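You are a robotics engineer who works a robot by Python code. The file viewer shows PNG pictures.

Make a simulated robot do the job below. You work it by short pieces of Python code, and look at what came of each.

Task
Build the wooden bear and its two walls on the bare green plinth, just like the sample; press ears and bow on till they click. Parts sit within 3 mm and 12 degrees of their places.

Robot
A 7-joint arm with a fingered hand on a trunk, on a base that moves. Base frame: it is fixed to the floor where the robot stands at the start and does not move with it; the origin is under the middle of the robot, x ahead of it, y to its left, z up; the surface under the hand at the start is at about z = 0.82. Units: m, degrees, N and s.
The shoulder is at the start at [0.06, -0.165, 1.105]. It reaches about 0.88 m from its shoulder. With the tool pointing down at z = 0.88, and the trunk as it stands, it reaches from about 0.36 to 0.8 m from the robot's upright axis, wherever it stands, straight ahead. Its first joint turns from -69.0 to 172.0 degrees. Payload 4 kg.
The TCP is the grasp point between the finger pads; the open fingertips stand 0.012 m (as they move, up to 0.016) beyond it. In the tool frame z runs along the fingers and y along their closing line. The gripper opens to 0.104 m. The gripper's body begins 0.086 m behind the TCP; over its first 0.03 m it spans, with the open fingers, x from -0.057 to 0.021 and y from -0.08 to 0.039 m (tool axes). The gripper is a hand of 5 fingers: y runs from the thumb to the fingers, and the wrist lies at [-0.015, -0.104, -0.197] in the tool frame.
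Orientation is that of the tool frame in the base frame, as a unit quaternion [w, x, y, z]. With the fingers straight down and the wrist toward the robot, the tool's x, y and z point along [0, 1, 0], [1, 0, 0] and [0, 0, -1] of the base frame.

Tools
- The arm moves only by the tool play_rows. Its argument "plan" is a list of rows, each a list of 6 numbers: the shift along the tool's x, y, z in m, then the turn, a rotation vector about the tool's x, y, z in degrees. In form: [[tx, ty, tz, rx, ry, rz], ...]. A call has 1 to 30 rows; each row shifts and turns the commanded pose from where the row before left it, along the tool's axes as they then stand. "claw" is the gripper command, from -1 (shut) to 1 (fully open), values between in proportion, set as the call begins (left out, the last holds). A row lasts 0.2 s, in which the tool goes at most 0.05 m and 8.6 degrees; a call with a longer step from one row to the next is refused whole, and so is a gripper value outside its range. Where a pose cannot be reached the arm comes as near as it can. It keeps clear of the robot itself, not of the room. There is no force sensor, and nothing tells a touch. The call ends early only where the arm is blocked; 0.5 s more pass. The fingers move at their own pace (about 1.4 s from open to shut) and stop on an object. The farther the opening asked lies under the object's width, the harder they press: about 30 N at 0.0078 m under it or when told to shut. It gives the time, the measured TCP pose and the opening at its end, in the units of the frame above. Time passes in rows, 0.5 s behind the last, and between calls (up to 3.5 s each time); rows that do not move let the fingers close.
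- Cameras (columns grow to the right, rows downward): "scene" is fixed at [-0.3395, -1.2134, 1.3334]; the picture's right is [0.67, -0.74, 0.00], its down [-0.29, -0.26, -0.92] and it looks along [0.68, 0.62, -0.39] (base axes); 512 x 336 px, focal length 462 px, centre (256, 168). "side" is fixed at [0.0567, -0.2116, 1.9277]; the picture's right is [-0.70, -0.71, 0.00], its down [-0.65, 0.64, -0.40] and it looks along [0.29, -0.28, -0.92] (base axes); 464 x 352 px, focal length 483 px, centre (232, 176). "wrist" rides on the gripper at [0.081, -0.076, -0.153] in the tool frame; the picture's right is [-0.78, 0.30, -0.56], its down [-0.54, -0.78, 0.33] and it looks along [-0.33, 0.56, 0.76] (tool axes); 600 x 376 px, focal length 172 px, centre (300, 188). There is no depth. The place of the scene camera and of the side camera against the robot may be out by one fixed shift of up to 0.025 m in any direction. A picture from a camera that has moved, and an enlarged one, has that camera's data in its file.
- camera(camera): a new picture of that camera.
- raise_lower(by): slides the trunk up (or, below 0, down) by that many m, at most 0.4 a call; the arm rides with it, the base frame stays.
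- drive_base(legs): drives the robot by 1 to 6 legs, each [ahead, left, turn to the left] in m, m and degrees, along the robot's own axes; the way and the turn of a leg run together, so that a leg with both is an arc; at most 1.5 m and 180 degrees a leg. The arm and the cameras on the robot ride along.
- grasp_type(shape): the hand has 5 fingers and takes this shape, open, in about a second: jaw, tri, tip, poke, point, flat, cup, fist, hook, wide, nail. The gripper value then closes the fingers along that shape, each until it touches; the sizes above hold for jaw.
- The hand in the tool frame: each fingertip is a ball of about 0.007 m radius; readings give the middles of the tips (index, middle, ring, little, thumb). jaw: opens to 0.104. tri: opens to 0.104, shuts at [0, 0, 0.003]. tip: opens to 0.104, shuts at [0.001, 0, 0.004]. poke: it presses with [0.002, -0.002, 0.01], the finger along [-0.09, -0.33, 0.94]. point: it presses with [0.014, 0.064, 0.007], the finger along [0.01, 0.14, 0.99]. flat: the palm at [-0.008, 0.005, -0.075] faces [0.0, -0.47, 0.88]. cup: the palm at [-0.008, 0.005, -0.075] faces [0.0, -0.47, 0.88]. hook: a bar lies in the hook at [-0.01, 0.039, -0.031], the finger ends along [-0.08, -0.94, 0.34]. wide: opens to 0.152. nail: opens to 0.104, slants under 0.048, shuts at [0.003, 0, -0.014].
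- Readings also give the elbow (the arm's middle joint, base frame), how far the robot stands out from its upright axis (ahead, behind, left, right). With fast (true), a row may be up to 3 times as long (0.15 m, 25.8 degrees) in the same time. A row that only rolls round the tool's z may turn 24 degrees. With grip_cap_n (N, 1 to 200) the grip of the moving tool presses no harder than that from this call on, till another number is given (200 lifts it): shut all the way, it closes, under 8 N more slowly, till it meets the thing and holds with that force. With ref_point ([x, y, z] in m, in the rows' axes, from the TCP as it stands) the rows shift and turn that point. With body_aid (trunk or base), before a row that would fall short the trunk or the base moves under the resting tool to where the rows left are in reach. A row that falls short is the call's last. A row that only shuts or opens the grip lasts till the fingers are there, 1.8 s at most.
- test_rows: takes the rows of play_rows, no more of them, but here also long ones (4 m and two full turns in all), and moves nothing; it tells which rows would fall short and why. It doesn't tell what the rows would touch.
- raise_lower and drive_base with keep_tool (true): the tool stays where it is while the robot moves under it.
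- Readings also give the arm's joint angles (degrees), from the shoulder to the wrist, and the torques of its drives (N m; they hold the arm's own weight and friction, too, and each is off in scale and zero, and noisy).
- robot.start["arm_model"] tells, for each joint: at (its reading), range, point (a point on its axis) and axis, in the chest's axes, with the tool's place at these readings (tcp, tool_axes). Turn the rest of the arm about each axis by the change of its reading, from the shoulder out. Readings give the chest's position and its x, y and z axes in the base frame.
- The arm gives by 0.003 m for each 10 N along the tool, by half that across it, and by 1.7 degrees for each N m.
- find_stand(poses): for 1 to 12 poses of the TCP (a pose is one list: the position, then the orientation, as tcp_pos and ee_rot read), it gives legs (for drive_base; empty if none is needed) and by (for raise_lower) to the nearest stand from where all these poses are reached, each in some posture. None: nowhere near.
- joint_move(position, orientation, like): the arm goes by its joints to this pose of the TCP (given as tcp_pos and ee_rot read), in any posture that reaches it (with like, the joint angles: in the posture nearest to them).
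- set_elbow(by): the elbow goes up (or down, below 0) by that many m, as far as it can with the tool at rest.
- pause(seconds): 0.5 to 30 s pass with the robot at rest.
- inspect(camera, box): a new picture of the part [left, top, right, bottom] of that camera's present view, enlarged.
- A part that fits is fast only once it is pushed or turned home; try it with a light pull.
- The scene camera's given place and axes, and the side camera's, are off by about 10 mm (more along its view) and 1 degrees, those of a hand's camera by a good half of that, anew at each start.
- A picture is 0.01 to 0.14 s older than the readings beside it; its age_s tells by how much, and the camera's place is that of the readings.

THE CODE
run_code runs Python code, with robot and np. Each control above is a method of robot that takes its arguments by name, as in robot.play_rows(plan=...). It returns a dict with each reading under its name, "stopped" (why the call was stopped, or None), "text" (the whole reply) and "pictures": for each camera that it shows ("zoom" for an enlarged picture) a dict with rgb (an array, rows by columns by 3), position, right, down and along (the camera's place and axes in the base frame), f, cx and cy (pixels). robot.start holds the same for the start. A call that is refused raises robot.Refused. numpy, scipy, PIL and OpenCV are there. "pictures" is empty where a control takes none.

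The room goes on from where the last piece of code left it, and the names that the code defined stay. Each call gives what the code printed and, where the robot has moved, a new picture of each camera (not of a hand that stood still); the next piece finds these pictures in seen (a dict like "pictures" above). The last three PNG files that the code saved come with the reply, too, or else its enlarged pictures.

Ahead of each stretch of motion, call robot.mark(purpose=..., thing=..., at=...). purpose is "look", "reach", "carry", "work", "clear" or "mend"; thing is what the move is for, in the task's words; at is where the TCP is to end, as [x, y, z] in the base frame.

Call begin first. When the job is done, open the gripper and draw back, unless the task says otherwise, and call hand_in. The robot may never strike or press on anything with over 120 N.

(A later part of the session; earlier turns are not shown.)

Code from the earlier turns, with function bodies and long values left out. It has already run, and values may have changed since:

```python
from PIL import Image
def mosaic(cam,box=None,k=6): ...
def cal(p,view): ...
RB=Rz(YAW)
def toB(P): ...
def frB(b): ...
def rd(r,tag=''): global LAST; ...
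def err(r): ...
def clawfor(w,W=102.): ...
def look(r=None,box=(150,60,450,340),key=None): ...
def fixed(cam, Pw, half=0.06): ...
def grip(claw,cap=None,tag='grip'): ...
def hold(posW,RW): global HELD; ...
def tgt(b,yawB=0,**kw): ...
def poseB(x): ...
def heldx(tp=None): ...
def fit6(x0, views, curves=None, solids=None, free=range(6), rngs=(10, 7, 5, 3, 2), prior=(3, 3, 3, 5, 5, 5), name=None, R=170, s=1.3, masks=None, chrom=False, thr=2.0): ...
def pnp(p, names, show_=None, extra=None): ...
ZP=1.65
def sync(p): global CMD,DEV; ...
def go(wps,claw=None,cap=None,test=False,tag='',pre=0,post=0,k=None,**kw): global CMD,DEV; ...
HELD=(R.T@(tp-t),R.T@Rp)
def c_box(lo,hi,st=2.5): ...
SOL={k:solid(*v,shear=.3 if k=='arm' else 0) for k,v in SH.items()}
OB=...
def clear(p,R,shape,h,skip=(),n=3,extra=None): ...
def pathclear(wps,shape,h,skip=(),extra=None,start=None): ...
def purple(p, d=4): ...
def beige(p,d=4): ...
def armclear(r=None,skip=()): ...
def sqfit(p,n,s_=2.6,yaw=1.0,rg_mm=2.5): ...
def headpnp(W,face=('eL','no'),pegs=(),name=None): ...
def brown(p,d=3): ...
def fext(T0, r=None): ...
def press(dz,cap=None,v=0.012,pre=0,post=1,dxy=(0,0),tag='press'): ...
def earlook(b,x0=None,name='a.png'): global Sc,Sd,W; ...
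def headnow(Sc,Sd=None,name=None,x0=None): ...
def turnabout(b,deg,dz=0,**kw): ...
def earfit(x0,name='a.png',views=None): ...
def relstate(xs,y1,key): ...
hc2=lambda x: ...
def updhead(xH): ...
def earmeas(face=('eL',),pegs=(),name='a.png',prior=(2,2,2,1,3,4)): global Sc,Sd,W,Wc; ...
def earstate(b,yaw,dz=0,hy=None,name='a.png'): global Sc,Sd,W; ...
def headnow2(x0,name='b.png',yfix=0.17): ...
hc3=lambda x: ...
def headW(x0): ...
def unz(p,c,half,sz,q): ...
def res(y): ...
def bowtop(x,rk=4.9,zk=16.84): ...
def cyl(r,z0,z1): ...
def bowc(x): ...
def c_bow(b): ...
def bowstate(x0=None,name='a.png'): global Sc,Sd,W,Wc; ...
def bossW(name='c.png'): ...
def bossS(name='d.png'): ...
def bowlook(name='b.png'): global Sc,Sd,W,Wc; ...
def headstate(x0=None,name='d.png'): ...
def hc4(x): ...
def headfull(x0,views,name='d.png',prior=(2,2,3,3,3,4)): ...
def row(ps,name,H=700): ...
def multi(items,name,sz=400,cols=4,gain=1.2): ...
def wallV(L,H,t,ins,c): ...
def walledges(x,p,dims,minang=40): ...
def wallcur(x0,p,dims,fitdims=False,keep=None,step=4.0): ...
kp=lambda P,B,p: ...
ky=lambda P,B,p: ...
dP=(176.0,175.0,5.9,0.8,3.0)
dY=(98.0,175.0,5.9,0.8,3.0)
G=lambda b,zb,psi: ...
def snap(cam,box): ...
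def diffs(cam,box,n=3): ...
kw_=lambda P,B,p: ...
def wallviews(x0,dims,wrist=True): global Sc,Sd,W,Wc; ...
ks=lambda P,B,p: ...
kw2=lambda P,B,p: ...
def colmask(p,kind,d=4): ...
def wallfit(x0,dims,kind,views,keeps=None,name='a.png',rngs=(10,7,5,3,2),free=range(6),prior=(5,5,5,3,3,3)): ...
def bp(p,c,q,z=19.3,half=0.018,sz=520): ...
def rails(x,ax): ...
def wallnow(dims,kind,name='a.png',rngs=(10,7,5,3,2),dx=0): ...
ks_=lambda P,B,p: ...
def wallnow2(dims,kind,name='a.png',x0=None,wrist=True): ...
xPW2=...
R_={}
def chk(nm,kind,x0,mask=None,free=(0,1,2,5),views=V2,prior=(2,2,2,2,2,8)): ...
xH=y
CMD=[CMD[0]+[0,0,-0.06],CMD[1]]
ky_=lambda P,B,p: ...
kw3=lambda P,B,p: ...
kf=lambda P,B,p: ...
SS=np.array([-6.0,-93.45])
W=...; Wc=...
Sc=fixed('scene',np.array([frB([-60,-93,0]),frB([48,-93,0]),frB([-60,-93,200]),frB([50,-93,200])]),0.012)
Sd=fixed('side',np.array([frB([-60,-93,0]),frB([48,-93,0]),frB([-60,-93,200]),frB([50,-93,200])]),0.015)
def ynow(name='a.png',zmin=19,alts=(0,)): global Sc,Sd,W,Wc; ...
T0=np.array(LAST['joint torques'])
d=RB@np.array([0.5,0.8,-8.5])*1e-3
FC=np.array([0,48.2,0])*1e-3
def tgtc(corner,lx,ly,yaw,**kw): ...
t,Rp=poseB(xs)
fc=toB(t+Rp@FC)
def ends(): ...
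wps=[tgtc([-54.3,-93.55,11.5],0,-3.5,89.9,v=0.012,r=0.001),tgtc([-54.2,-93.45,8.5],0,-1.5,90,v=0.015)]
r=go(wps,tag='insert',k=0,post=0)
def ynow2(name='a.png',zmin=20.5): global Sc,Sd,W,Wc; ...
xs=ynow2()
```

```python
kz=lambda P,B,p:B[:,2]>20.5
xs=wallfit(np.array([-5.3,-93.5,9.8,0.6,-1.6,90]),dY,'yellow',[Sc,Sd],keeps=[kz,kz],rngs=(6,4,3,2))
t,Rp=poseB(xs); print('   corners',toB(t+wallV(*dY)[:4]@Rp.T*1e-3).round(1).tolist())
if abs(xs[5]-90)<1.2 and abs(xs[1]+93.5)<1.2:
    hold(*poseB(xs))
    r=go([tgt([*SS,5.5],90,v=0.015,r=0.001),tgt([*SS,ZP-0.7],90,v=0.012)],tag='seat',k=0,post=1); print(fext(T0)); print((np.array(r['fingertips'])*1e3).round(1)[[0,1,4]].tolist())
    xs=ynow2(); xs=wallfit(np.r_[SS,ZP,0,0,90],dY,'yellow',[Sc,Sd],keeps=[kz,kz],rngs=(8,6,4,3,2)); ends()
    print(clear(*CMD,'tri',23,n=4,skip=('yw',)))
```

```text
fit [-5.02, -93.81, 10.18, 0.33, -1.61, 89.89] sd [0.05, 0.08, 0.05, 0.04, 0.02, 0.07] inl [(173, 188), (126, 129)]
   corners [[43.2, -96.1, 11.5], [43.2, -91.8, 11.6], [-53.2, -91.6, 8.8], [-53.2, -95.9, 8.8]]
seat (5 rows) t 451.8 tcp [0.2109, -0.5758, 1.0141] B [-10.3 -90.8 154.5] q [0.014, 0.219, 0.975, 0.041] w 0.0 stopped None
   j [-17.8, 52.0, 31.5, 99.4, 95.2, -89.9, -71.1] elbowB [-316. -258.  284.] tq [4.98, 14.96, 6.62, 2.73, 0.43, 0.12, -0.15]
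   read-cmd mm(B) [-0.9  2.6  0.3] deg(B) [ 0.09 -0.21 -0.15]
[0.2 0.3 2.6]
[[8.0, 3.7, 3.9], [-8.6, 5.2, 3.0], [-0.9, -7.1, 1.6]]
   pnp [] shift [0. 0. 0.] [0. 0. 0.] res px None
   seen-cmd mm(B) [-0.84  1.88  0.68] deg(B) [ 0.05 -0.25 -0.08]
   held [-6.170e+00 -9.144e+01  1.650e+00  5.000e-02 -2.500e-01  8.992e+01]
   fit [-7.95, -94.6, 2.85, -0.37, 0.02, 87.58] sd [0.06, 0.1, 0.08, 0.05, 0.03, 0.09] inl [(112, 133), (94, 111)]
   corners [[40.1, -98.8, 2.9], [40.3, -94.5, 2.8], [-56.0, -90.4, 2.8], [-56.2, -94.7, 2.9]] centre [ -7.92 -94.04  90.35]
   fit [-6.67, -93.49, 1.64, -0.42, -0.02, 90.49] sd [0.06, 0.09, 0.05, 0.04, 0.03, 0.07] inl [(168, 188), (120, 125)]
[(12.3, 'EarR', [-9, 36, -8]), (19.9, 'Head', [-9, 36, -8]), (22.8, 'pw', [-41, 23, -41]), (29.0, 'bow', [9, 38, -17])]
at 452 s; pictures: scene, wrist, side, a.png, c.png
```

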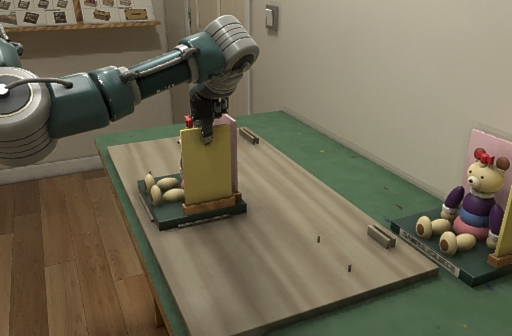

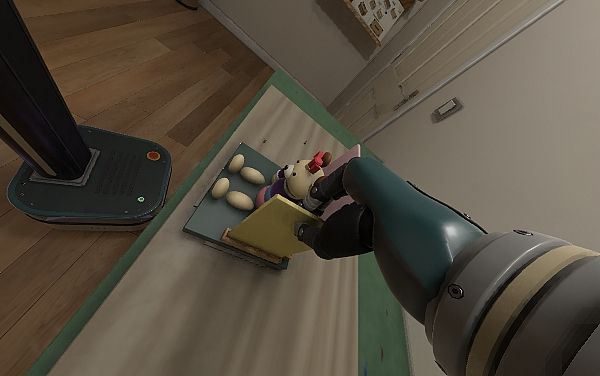

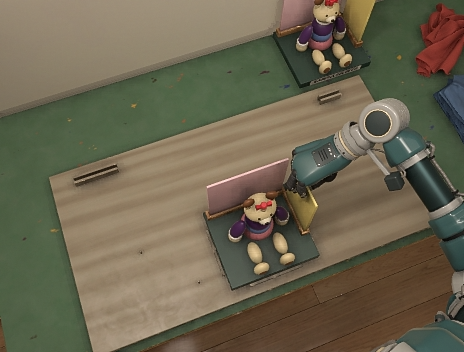

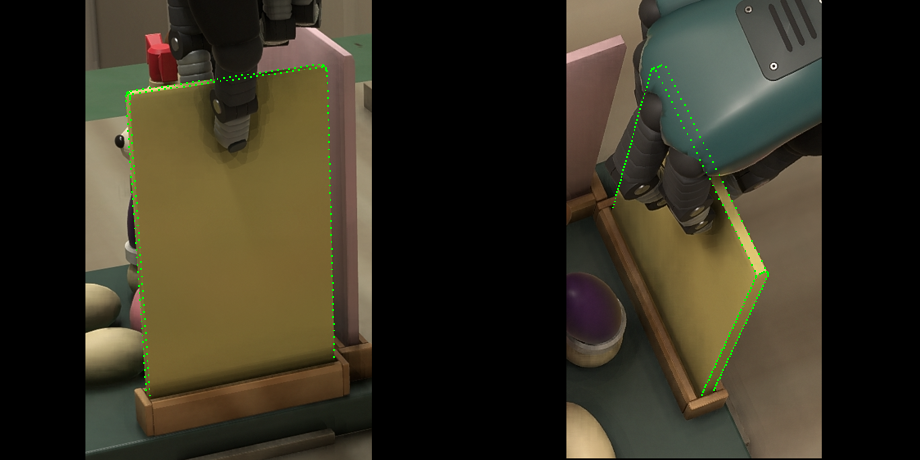

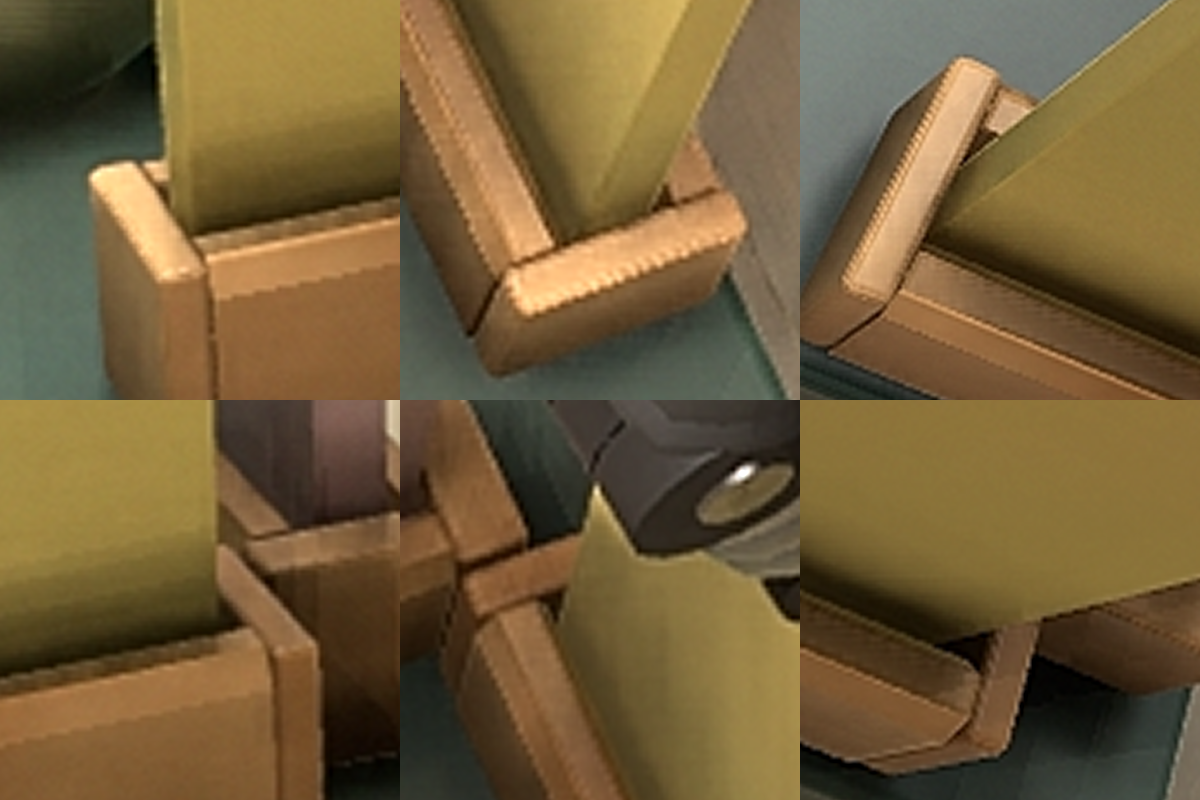

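```python
robot.mark(purpose='clear',thing='yellow wall',at=(CMD[0]+RB@np.array([-20,-50,110])*1e-3).tolist())
r=grip(clawfor(28))
W=look(box=(190,150,400,300)); Wc=pnp(W,[]); sync(Wc)
def yfinal(name='a.png'):
    global Sc,Sd
    Sc=fixed('scene',np.array([frB([-60,-93,0]),frB([48,-93,0]),frB([-60,-93,205]),frB([50,-93,205])]),0.012); Sd=fixed('side',np.array([frB([-60,-93,0]),frB([48,-93,0]),frB([-60,-93,205]),frB([50,-93,205])]),0.015)
    xs=wallfit(np.r_[-6.5,-93.45,ZP,0,0,90],dY,'yellow',[Sc,Sd],keeps=[kz,kz],rngs=(8,6,4,3,2),name=name)
    t,Rp=poseB(xs); print('   centre',toB(t+Rp@[0,0,0.0875]).round(2)); return xs
xYW=yfinal()
OB['yw']=c_box((-55.7,-96.5,1.6),(42.4,-90.4,176.7),2)
wps=[dict(p=CMD[0]+[0,0,0.055],r=0.02,v=0.1),dict(p=CMD[0]+RB@np.array([-10,-70,115])*1e-3,v=0.18)]
pathclear(wps,'tri',21); rt=go(wps,test=True)
```

```text
grip t 453.5 tcp [0.2109, -0.5769, 1.0141] B [ -9.9 -91.8 154.5] q [0.013, 0.219, 0.975, 0.041] w 0.0264 stopped None
   j [-17.8, 52.0, 31.4, 99.4, 95.2, -89.9, -71.2] elbowB [-312. -259.  284.] tq [5.26, 15.53, 7.42, 3.39, 0.73, 0.25, -0.1]
   read-cmd mm(B) [ 0.3 -0.3 -0.4] deg(B) [ 0.02  0.15 -0.06]
   tips [[9.1, 20.8, 4.5], [-9.2, 21.6, 3.7], [-25.5, -7.1, -56.0], [-36.3, -7.5, -62.0], [0.4, -21.4, 2.6]]
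   pnp [] shift [0. 0. 0.] [0. 0. 0.] res px None
   seen-cmd mm(B) [ 1.   -0.26 -0.18] deg(B) [0.05 0.07 0.02]
   fit [-6.66, -93.38, 1.64, 0.12, -0.01, 90.32] sd [0.06, 0.1, 0.06, 0.04, 0.03, 0.08] inl [(168, 186), (114, 118)]
   centre [ -6.68 -93.57  89.14]
   path [('yw', (3.7, np.float64(0.0))), ('EarR', (14.0, np.float64(0.0))), ('Head', (21.4, np.float64(0.0))), ('pw', (21.8, np.float64(0.0))), ('bow', (33.9, np.float64(1.4)))]
7 rows: every row is in reach
at 454 s; pictures: scene, wrist, side, a.png
```

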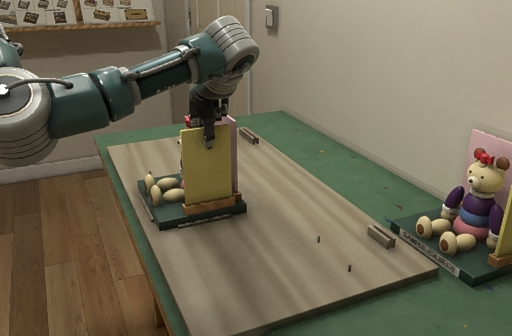

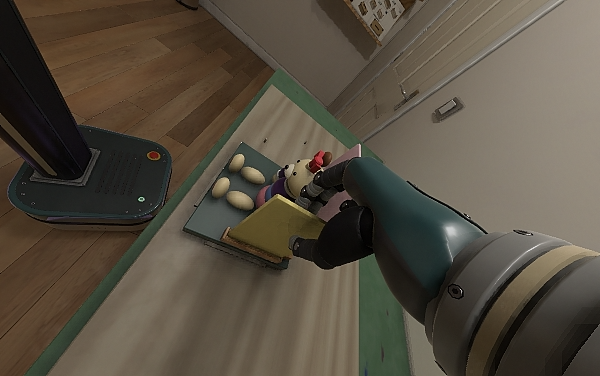

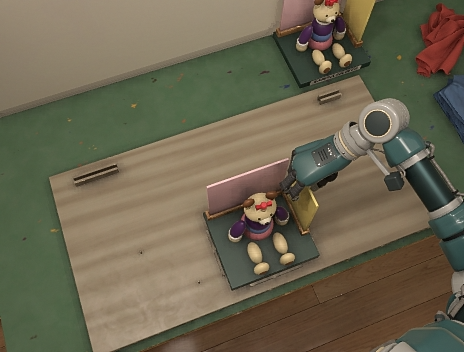

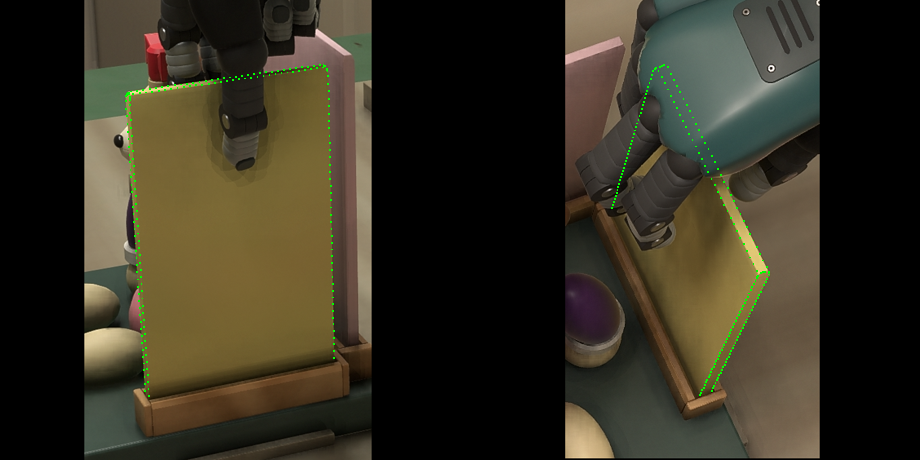

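```python
r=go([dict(p=CMD[0]+[0,0,0.055],v=0.1)],tag='rise')
wps=[dict(p=CMD[0]+RB@np.array([-10,-80,60])*1e-3,v=0.18)]
pathclear(wps,'tri',59)
r=go(wps,claw=1,tag='away',post=1); armclear()
xYW=yfinal('t.png')
xPW3=wallnow2(dP,'pink',x0=xPW2,wrist=False,name='t.png')
Vc=fixed('scene',np.array([frB([-115,-105,0]),frB([72,105,0]),frB([60,90,178]),frB([72,-105,0]),frB([-115,105,0])]),0.01); Vd=fixed('side',np.array([frB([-115,-105,0]),frB([72,105,0]),frB([60,-90,178]),frB([60,92,178]),frB([-115,105,0]),frB([-60,-97,178])]),0.01)
W=look(box=(170,110,400,300)); Wc=pnp(W,[]); sync(Wc)
y=headfull(xH,[Vd],name='t.png',prior=(1,1,.3,.5,.5,4))
row([Vc,Vd],'a.png',860)
Ssd=cal(mosaic('side',[265,0,385,100]),'side'); row([Ssd,Wc],'b.png',760)
```

```text
rise (4 rows) t 454.8 tcp [0.214, -0.5786, 1.0687] B [ -6.4 -92.2 209.1] q [0.011, 0.215, 0.976, 0.042] w 0.0266 stopped None
   j [-16.3, 55.9, 35.3, 101.7, 99.3, -94.0, -65.5] elbowB [-299. -268.  301.] tq [5.31, 15.37, 7.54, 2.87, 0.67, 0.34, -0.03]
   read-cmd mm(B) [ 2.9 -0.4 -0.6] deg(B) [0.04 0.31 0.41]
   path [('EarR', (36.9, np.float64(0.0))), ('bow', (37.3, np.float64(0.0))), ('Head', (51.0, np.float64(0.0))), ('yw', (51.3, np.float64(0.0))), ('pw', (65.1, np.float64(1.5)))]
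away (6 rows) t 456.5 tcp [0.1731, -0.6493, 1.1272] B [ -16.4 -173.2  267.6] q [0.011, 0.216, 0.975, 0.043] w 0.1023 stopped None
   j [-26.4, 61.9, 52.1, 94.3, 107.5, -102.4, -70.8] elbowB [-310. -291.  341.] tq [4.81, 16.64, 7.23, 2.35, 0.66, 0.26, -0.06]
   read-cmd mm(B) [ 2.8 -1.5 -2.1] deg(B) [0.15 0.34 0.27]
   arm [(268, 'yw'), (295, 'pw'), (331, 'EarR')]
   fit [-6.62, -93.38, 1.63, -0.04, -0.03, 90.39] sd [0.06, 0.07, 0.04, 0.03, 0.03, 0.03] inl [(182, 202), (195, 200)]
   centre [ -6.66 -93.31  89.13]
   fit [58.25, 4.38, 1.61, 0.02, -0.03, -0.01] sd [0.09, 0.06, 0.06, 0.03, 0.04, 0.02] inl [(141, 156), (197, 201)]
   centre [58.2   4.35 89.11] top [ 58.16   4.32 176.61]
   pnp [] shift [0. 0. 0.] [0. 0. 0.] res px None
   seen-cmd mm(B) [ 2.49 -1.39 -2.72] deg(B) [0.12 0.3  0.28]
   fit [-0.27, -0.78, 95.8, -0.01, 0.29, -1.41] sd [0.1, 0.1, 0.18, 0.12, 0.09, 0.08] inl [(65, 75), (84, 90), (88, 88)]
at 457 s; pictures: scene, wrist, side, t.png, a.png, b.png
```

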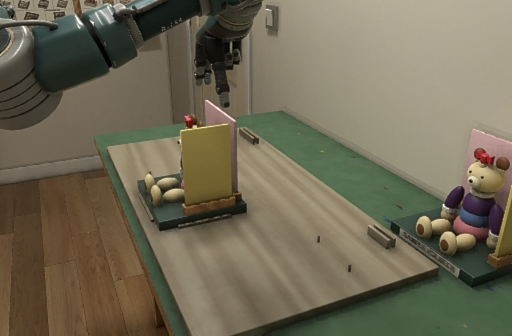

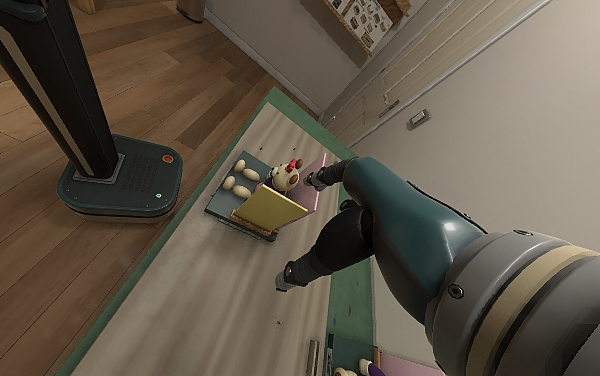

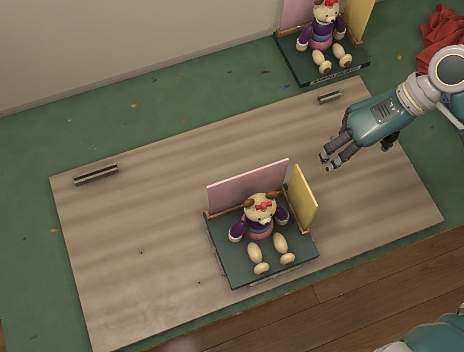

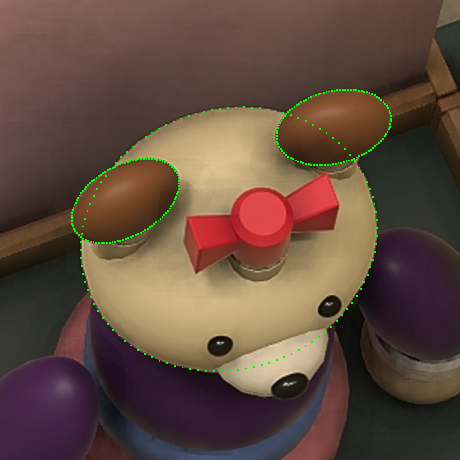

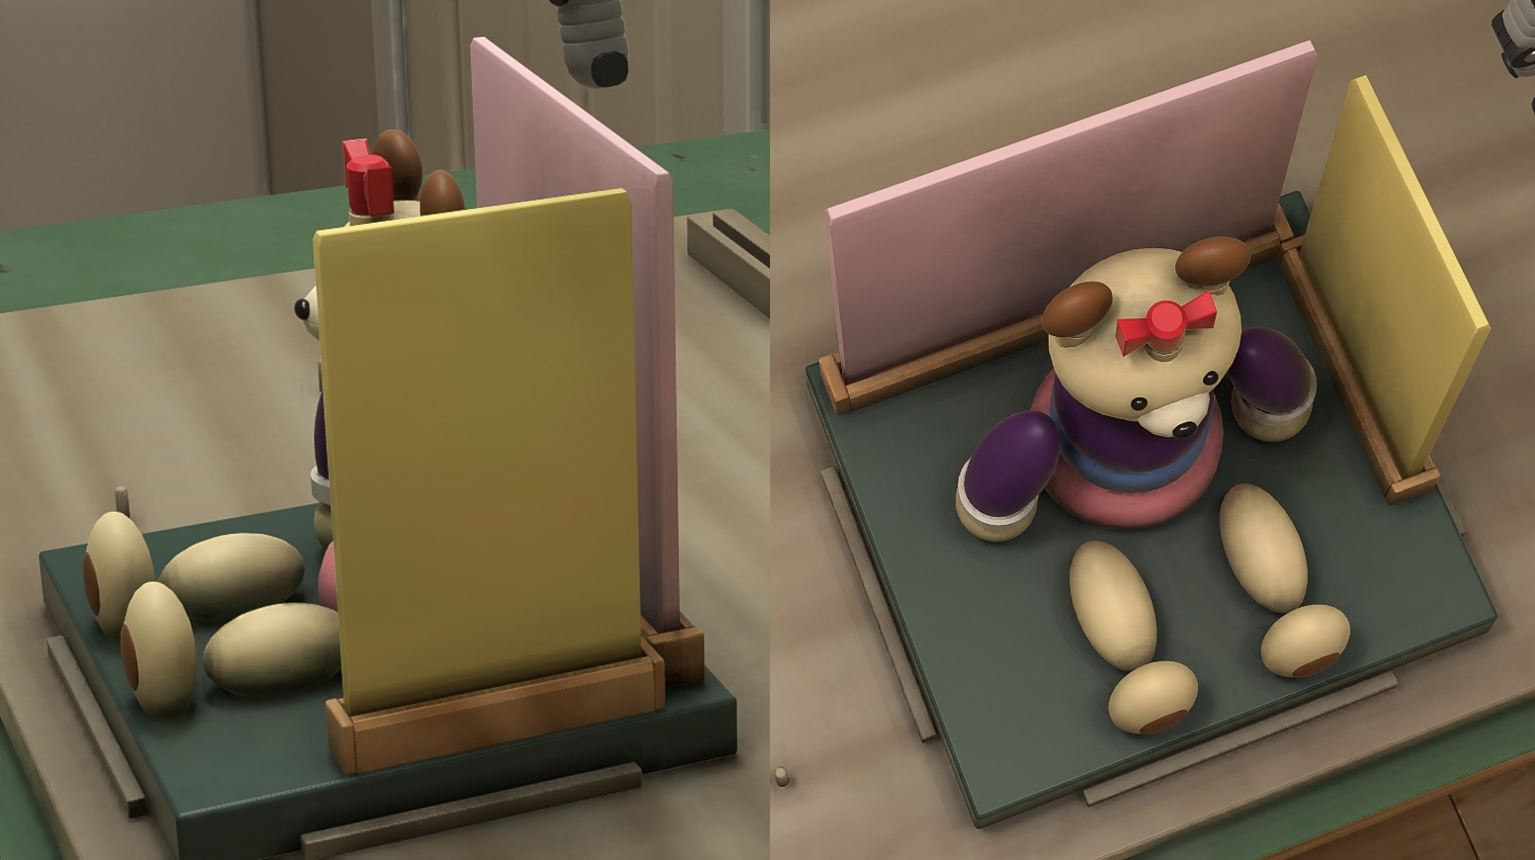

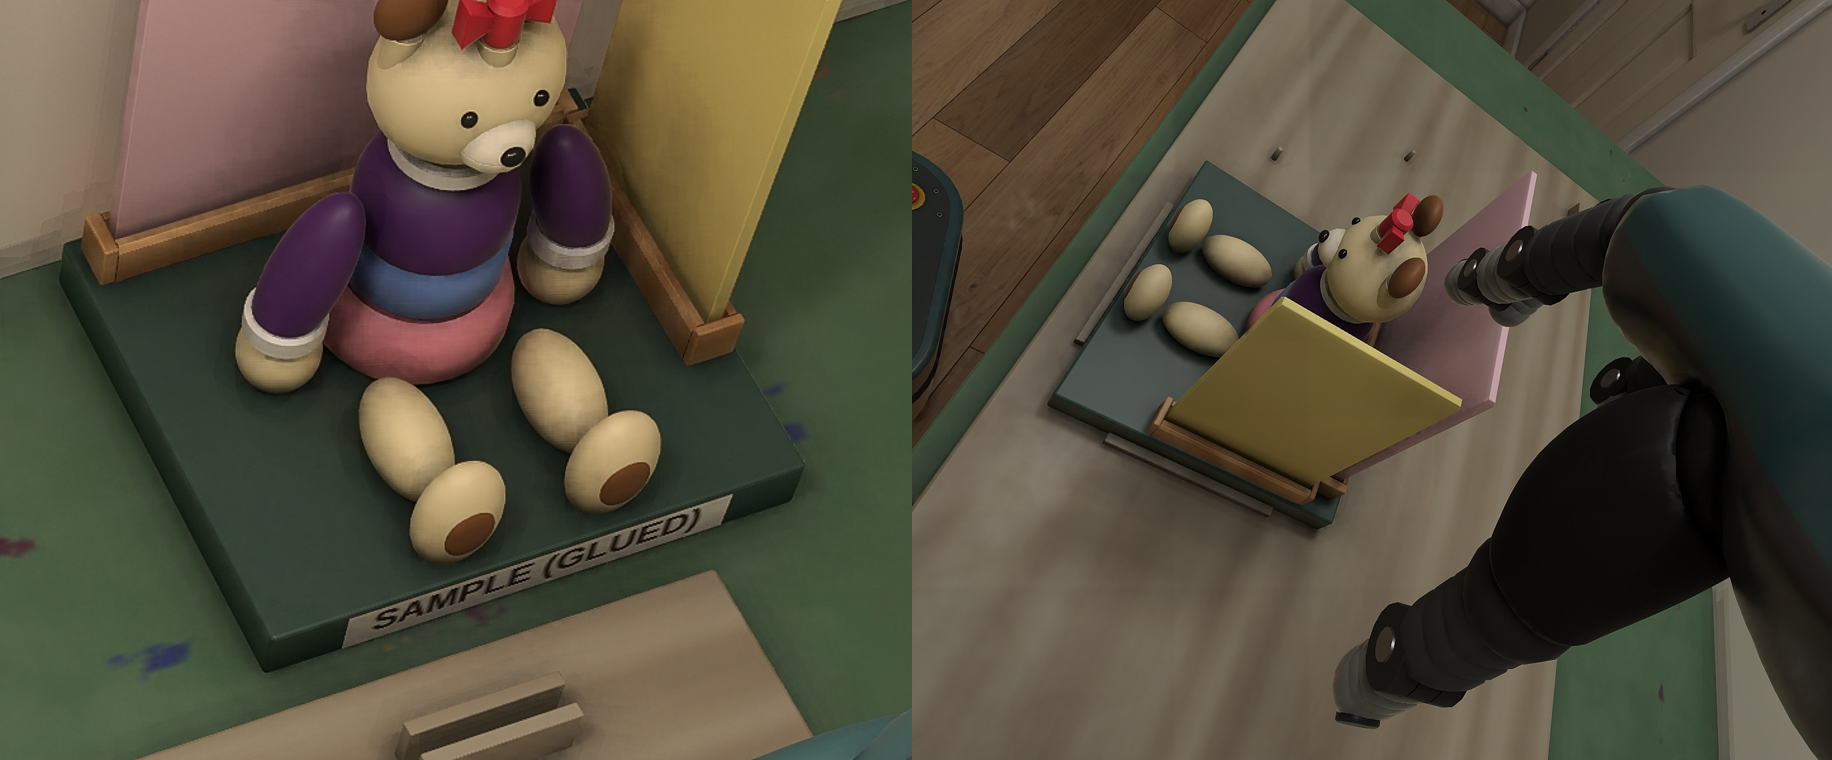

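```python
Ssc=cal(mosaic('scene',[395,115,512,290]),'scene')
def ray(p,uv): 
    d=p['along']+(uv[0]-p['cx'])/p['f']*p['right']+(uv[1]-p['cy'])/p['f']*p['down']; return p['position'],d/np.linalg.norm(d)
def tri2(a,b):
    A=sum(np.eye(3)-np.outer(d,d) for _,d in(a,b)); return np.linalg.solve(A,sum((np.eye(3)-np.outer(d,d))@o for o,d in(a,b)))
fl=toB(tri2(ray(Ssd,np.array([458,512])*600/760),ray(Ssc,np.array([133,514])*1050/800))); print(fl.round(1))
O=fl-[-99,30,ZP+19.5]; VS=[Ssc,Ssd]; ims=[]; S_={}
def chs(nm,kind,x0,mask,free=(0,1,2,5)):
    print(nm,end=' '); x0=np.array(x0,float); x0[:3]+=O
    x=fit6(x0,VS,solids=[SOL[kind]],free=free,prior=(3,3,3,2,2,8),rngs=(10,8,6,4,3,2,2),masks=[mask(p) for p in VS] if mask else None,name='t.png'); S_[nm]=x; ims.append(np.array(Image.open('t.png').resize((520,260)))); return x
f=chs('footL','foot',[-99,30,ZP,0,0,0],beige); O=f[:3]-[-99,30,ZP]
chs('footR','foot',[-99,-30,ZP,0,0,0],beige); chs('legL','leg',[-60,30,ZP,0,0,0],beige); chs('legR','leg',[-60,-30,ZP,0,0,0],beige)
chs('armL','arm',[-8,56,34.6,0,0,180],purple); chs('armR','arm',[-8,-56,34.6,0,0,0],purple); chs('pawL','paw',[-8,56,ZP,0,0,0],beige,(0,1,2)); chs('pawR','paw',[-8,-56,ZP,0,0,0],beige,(0,1,2))
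chs('head','head',[0,0,95.6,0,0,0],None,(0,1,2)); R_['head']=xH
O=np.mean([S_[k][:3]-np.array(v) for k,v in dict(footL=[-99,30,ZP],footR=[-99,-30,ZP],legL=[-60,30,ZP],legR=[-60,-30,ZP]).items()],0); print('sample origin',O.round(1))
for k in S_: print(k,'mine - sample (mm)',(R_[k][:3]-(S_[k][:3]-O)).round(1),'yaw',round(R_[k][5]-S_[k][5],1))
xb_s=fit6(np.r_[S_['head'][:3]+[-12,0,54.07],0,0,0],VS,curves=bowc,free=[0,1,2,5],rngs=(8,6,5,3,2)); print('bow in sample',(xb_s[:3]-O).round(1))
xy_s=wallfit(np.r_[O+[-6,-93.45,ZP],0,0,90],dY,'yellow',VS,keeps=[lambda P,B,p:P[:,2]>20]*2,free=[0,1,5],rngs=(8,6,4,3,2),name=None); print('yellow in sample',(xy_s[:3]-O).round(1))
xp_s=wallfit(np.r_[O+[58.25,4.4,ZP],0,0,0],dP,'pink',VS,keeps=[lambda P,B,p:P[:,2]>20]*2,free=[0,1,2],rngs=(8,6,4,3,2),name=None); print('pink in sample',(xp_s[:3]-O).round(1))
Image.fromarray(np.concatenate([np.concatenate(ims[i:i+3],1) for i in range(0,9,3)],0)).save('a.png')
```

```text
[ 339.3 -334.3    2.1]
footL    fit [339.65, -334.73, -17.21, 0.0, 0.0, -0.39] sd [0.05, 0.04, 0.06, 0.36] inl [(61, 63), (77, 90)]
footR    fit [339.63, -394.71, -17.16, 0.0, 0.0, -0.46] sd [0.05, 0.04, 0.07, 0.35] inl [(64, 67), (78, 88)]
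legL    fit [378.65, -334.74, -17.29, 0.0, 0.0, 0.09] sd [0.07, 0.04, 0.06, 0.25] inl [(38, 45), (74, 82)]
legR    fit [378.64, -394.75, -17.31, 0.0, 0.0, 0.07] sd [0.07, 0.04, 0.05, 0.24] inl [(52, 53), (82, 87)]
armL    fit [430.75, -308.7, 15.78, 0.0, 0.0, 180.43] sd [0.09, 0.07, 0.07, 0.59] inl [(77, 80), (72, 77)]
armR    fit [430.47, -420.9, 15.96, 0.0, 0.0, 1.57] sd [0.09, 0.05, 0.08, 0.53] inl [(39, 41), (68, 84)]
pawL    fit [430.76, -308.82, -16.91, 0.0, 0.0, 0.0] sd [0.09, 0.06, 0.11] inl [(20, 29), (49, 49)]
pawR    fit [430.71, -420.69, -17.04, 0.0, 0.0, 0.0] sd [0.07, 0.05, 0.08] inl [(33, 34), (50, 50)]
head    fit [438.78, -364.76, 77.33, 0.0, 0.0, 0.0] sd [0.08, 0.05, 0.07] inl [(47, 74), (50, 67)]
sample origin [ 438.6 -364.7  -18.9]
footL mine - sample (mm) [0.1 0.1 0.2] yaw 0.8
footR mine - sample (mm) [-0.6  0.1  0.1] yaw 0.6
legL mine - sample (mm) [-0.6 -0.1  0.2] yaw 0.2
legR mine - sample (mm) [-0.2 -0.8  0.1] yaw 0.2
armL mine - sample (mm) [ 0.1 -0.8 -0.1] yaw 2.0
armR mine - sample (mm) [ 0.3 -0.5 -0.1] yaw -6.1
pawL mine - sample (mm) [ 0.4 -0.3  0.3] yaw 0.0
pawR mine - sample (mm) [-0.5 -0.5  0.1] yaw 0.0
head mine - sample (mm) [-0.4 -0.7 -0.4] yaw -1.4
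   fit [426.7, -364.68, 131.29, 0.0, 0.0, -0.49] sd [0.06, 0.04, 0.04, 0.26] inl [(119, 132), (83, 109)]
bow in sample [-1.190e+01  1.000e-01  1.502e+02]
   fit [432.47, -457.61, -17.24, 0.0, 0.0, 90.2] sd [0.07, 0.07, 0.1] inl [(58, 58), (84, 88)]
yellow in sample [ -6.2 -92.9   1.6]
   fit [496.81, -359.61, -17.37, 0.0, 0.0, 0.0] sd [0.06, 0.05, 0.06] inl [(71, 85), (53, 59)]
pink in sample [58.2  5.1  1.5]
at 457 s; pictures: t.png, a.png
```

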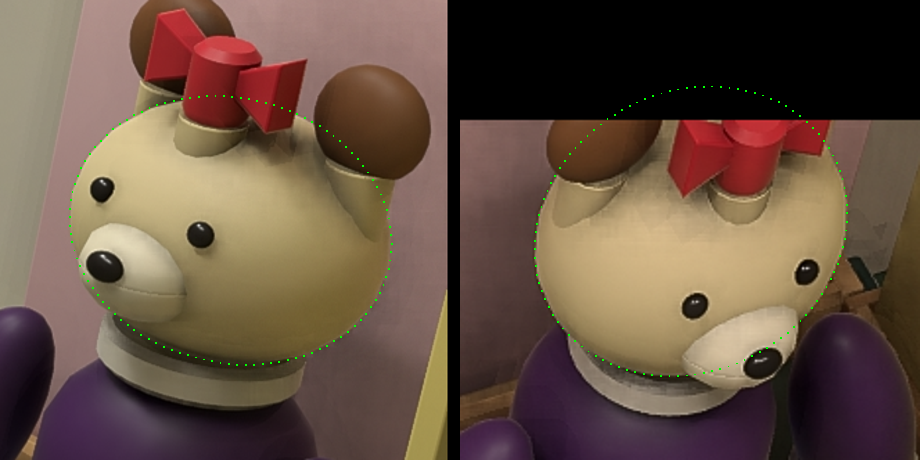

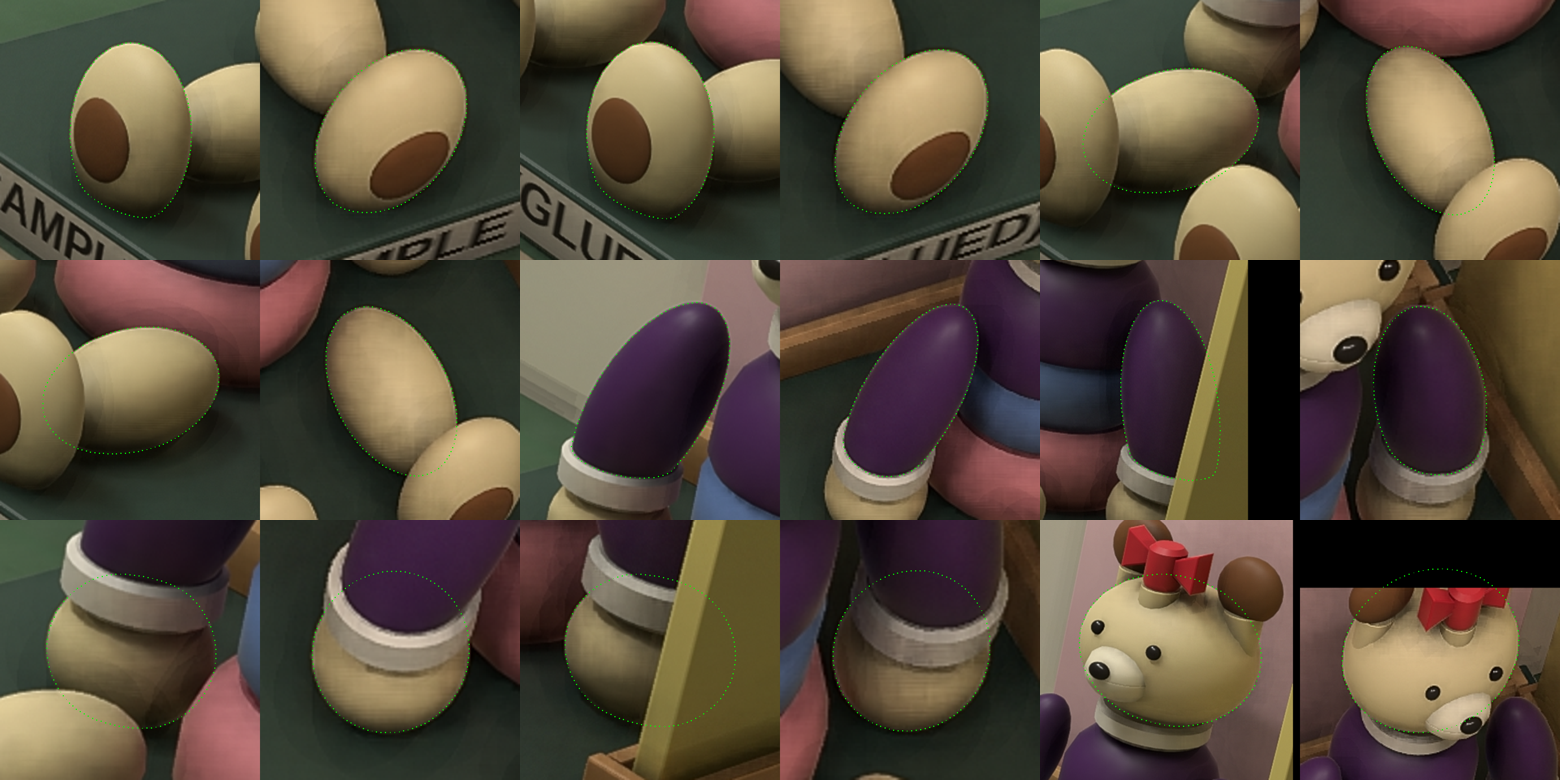

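Request:
hand_in()

```text
Handed in.
```

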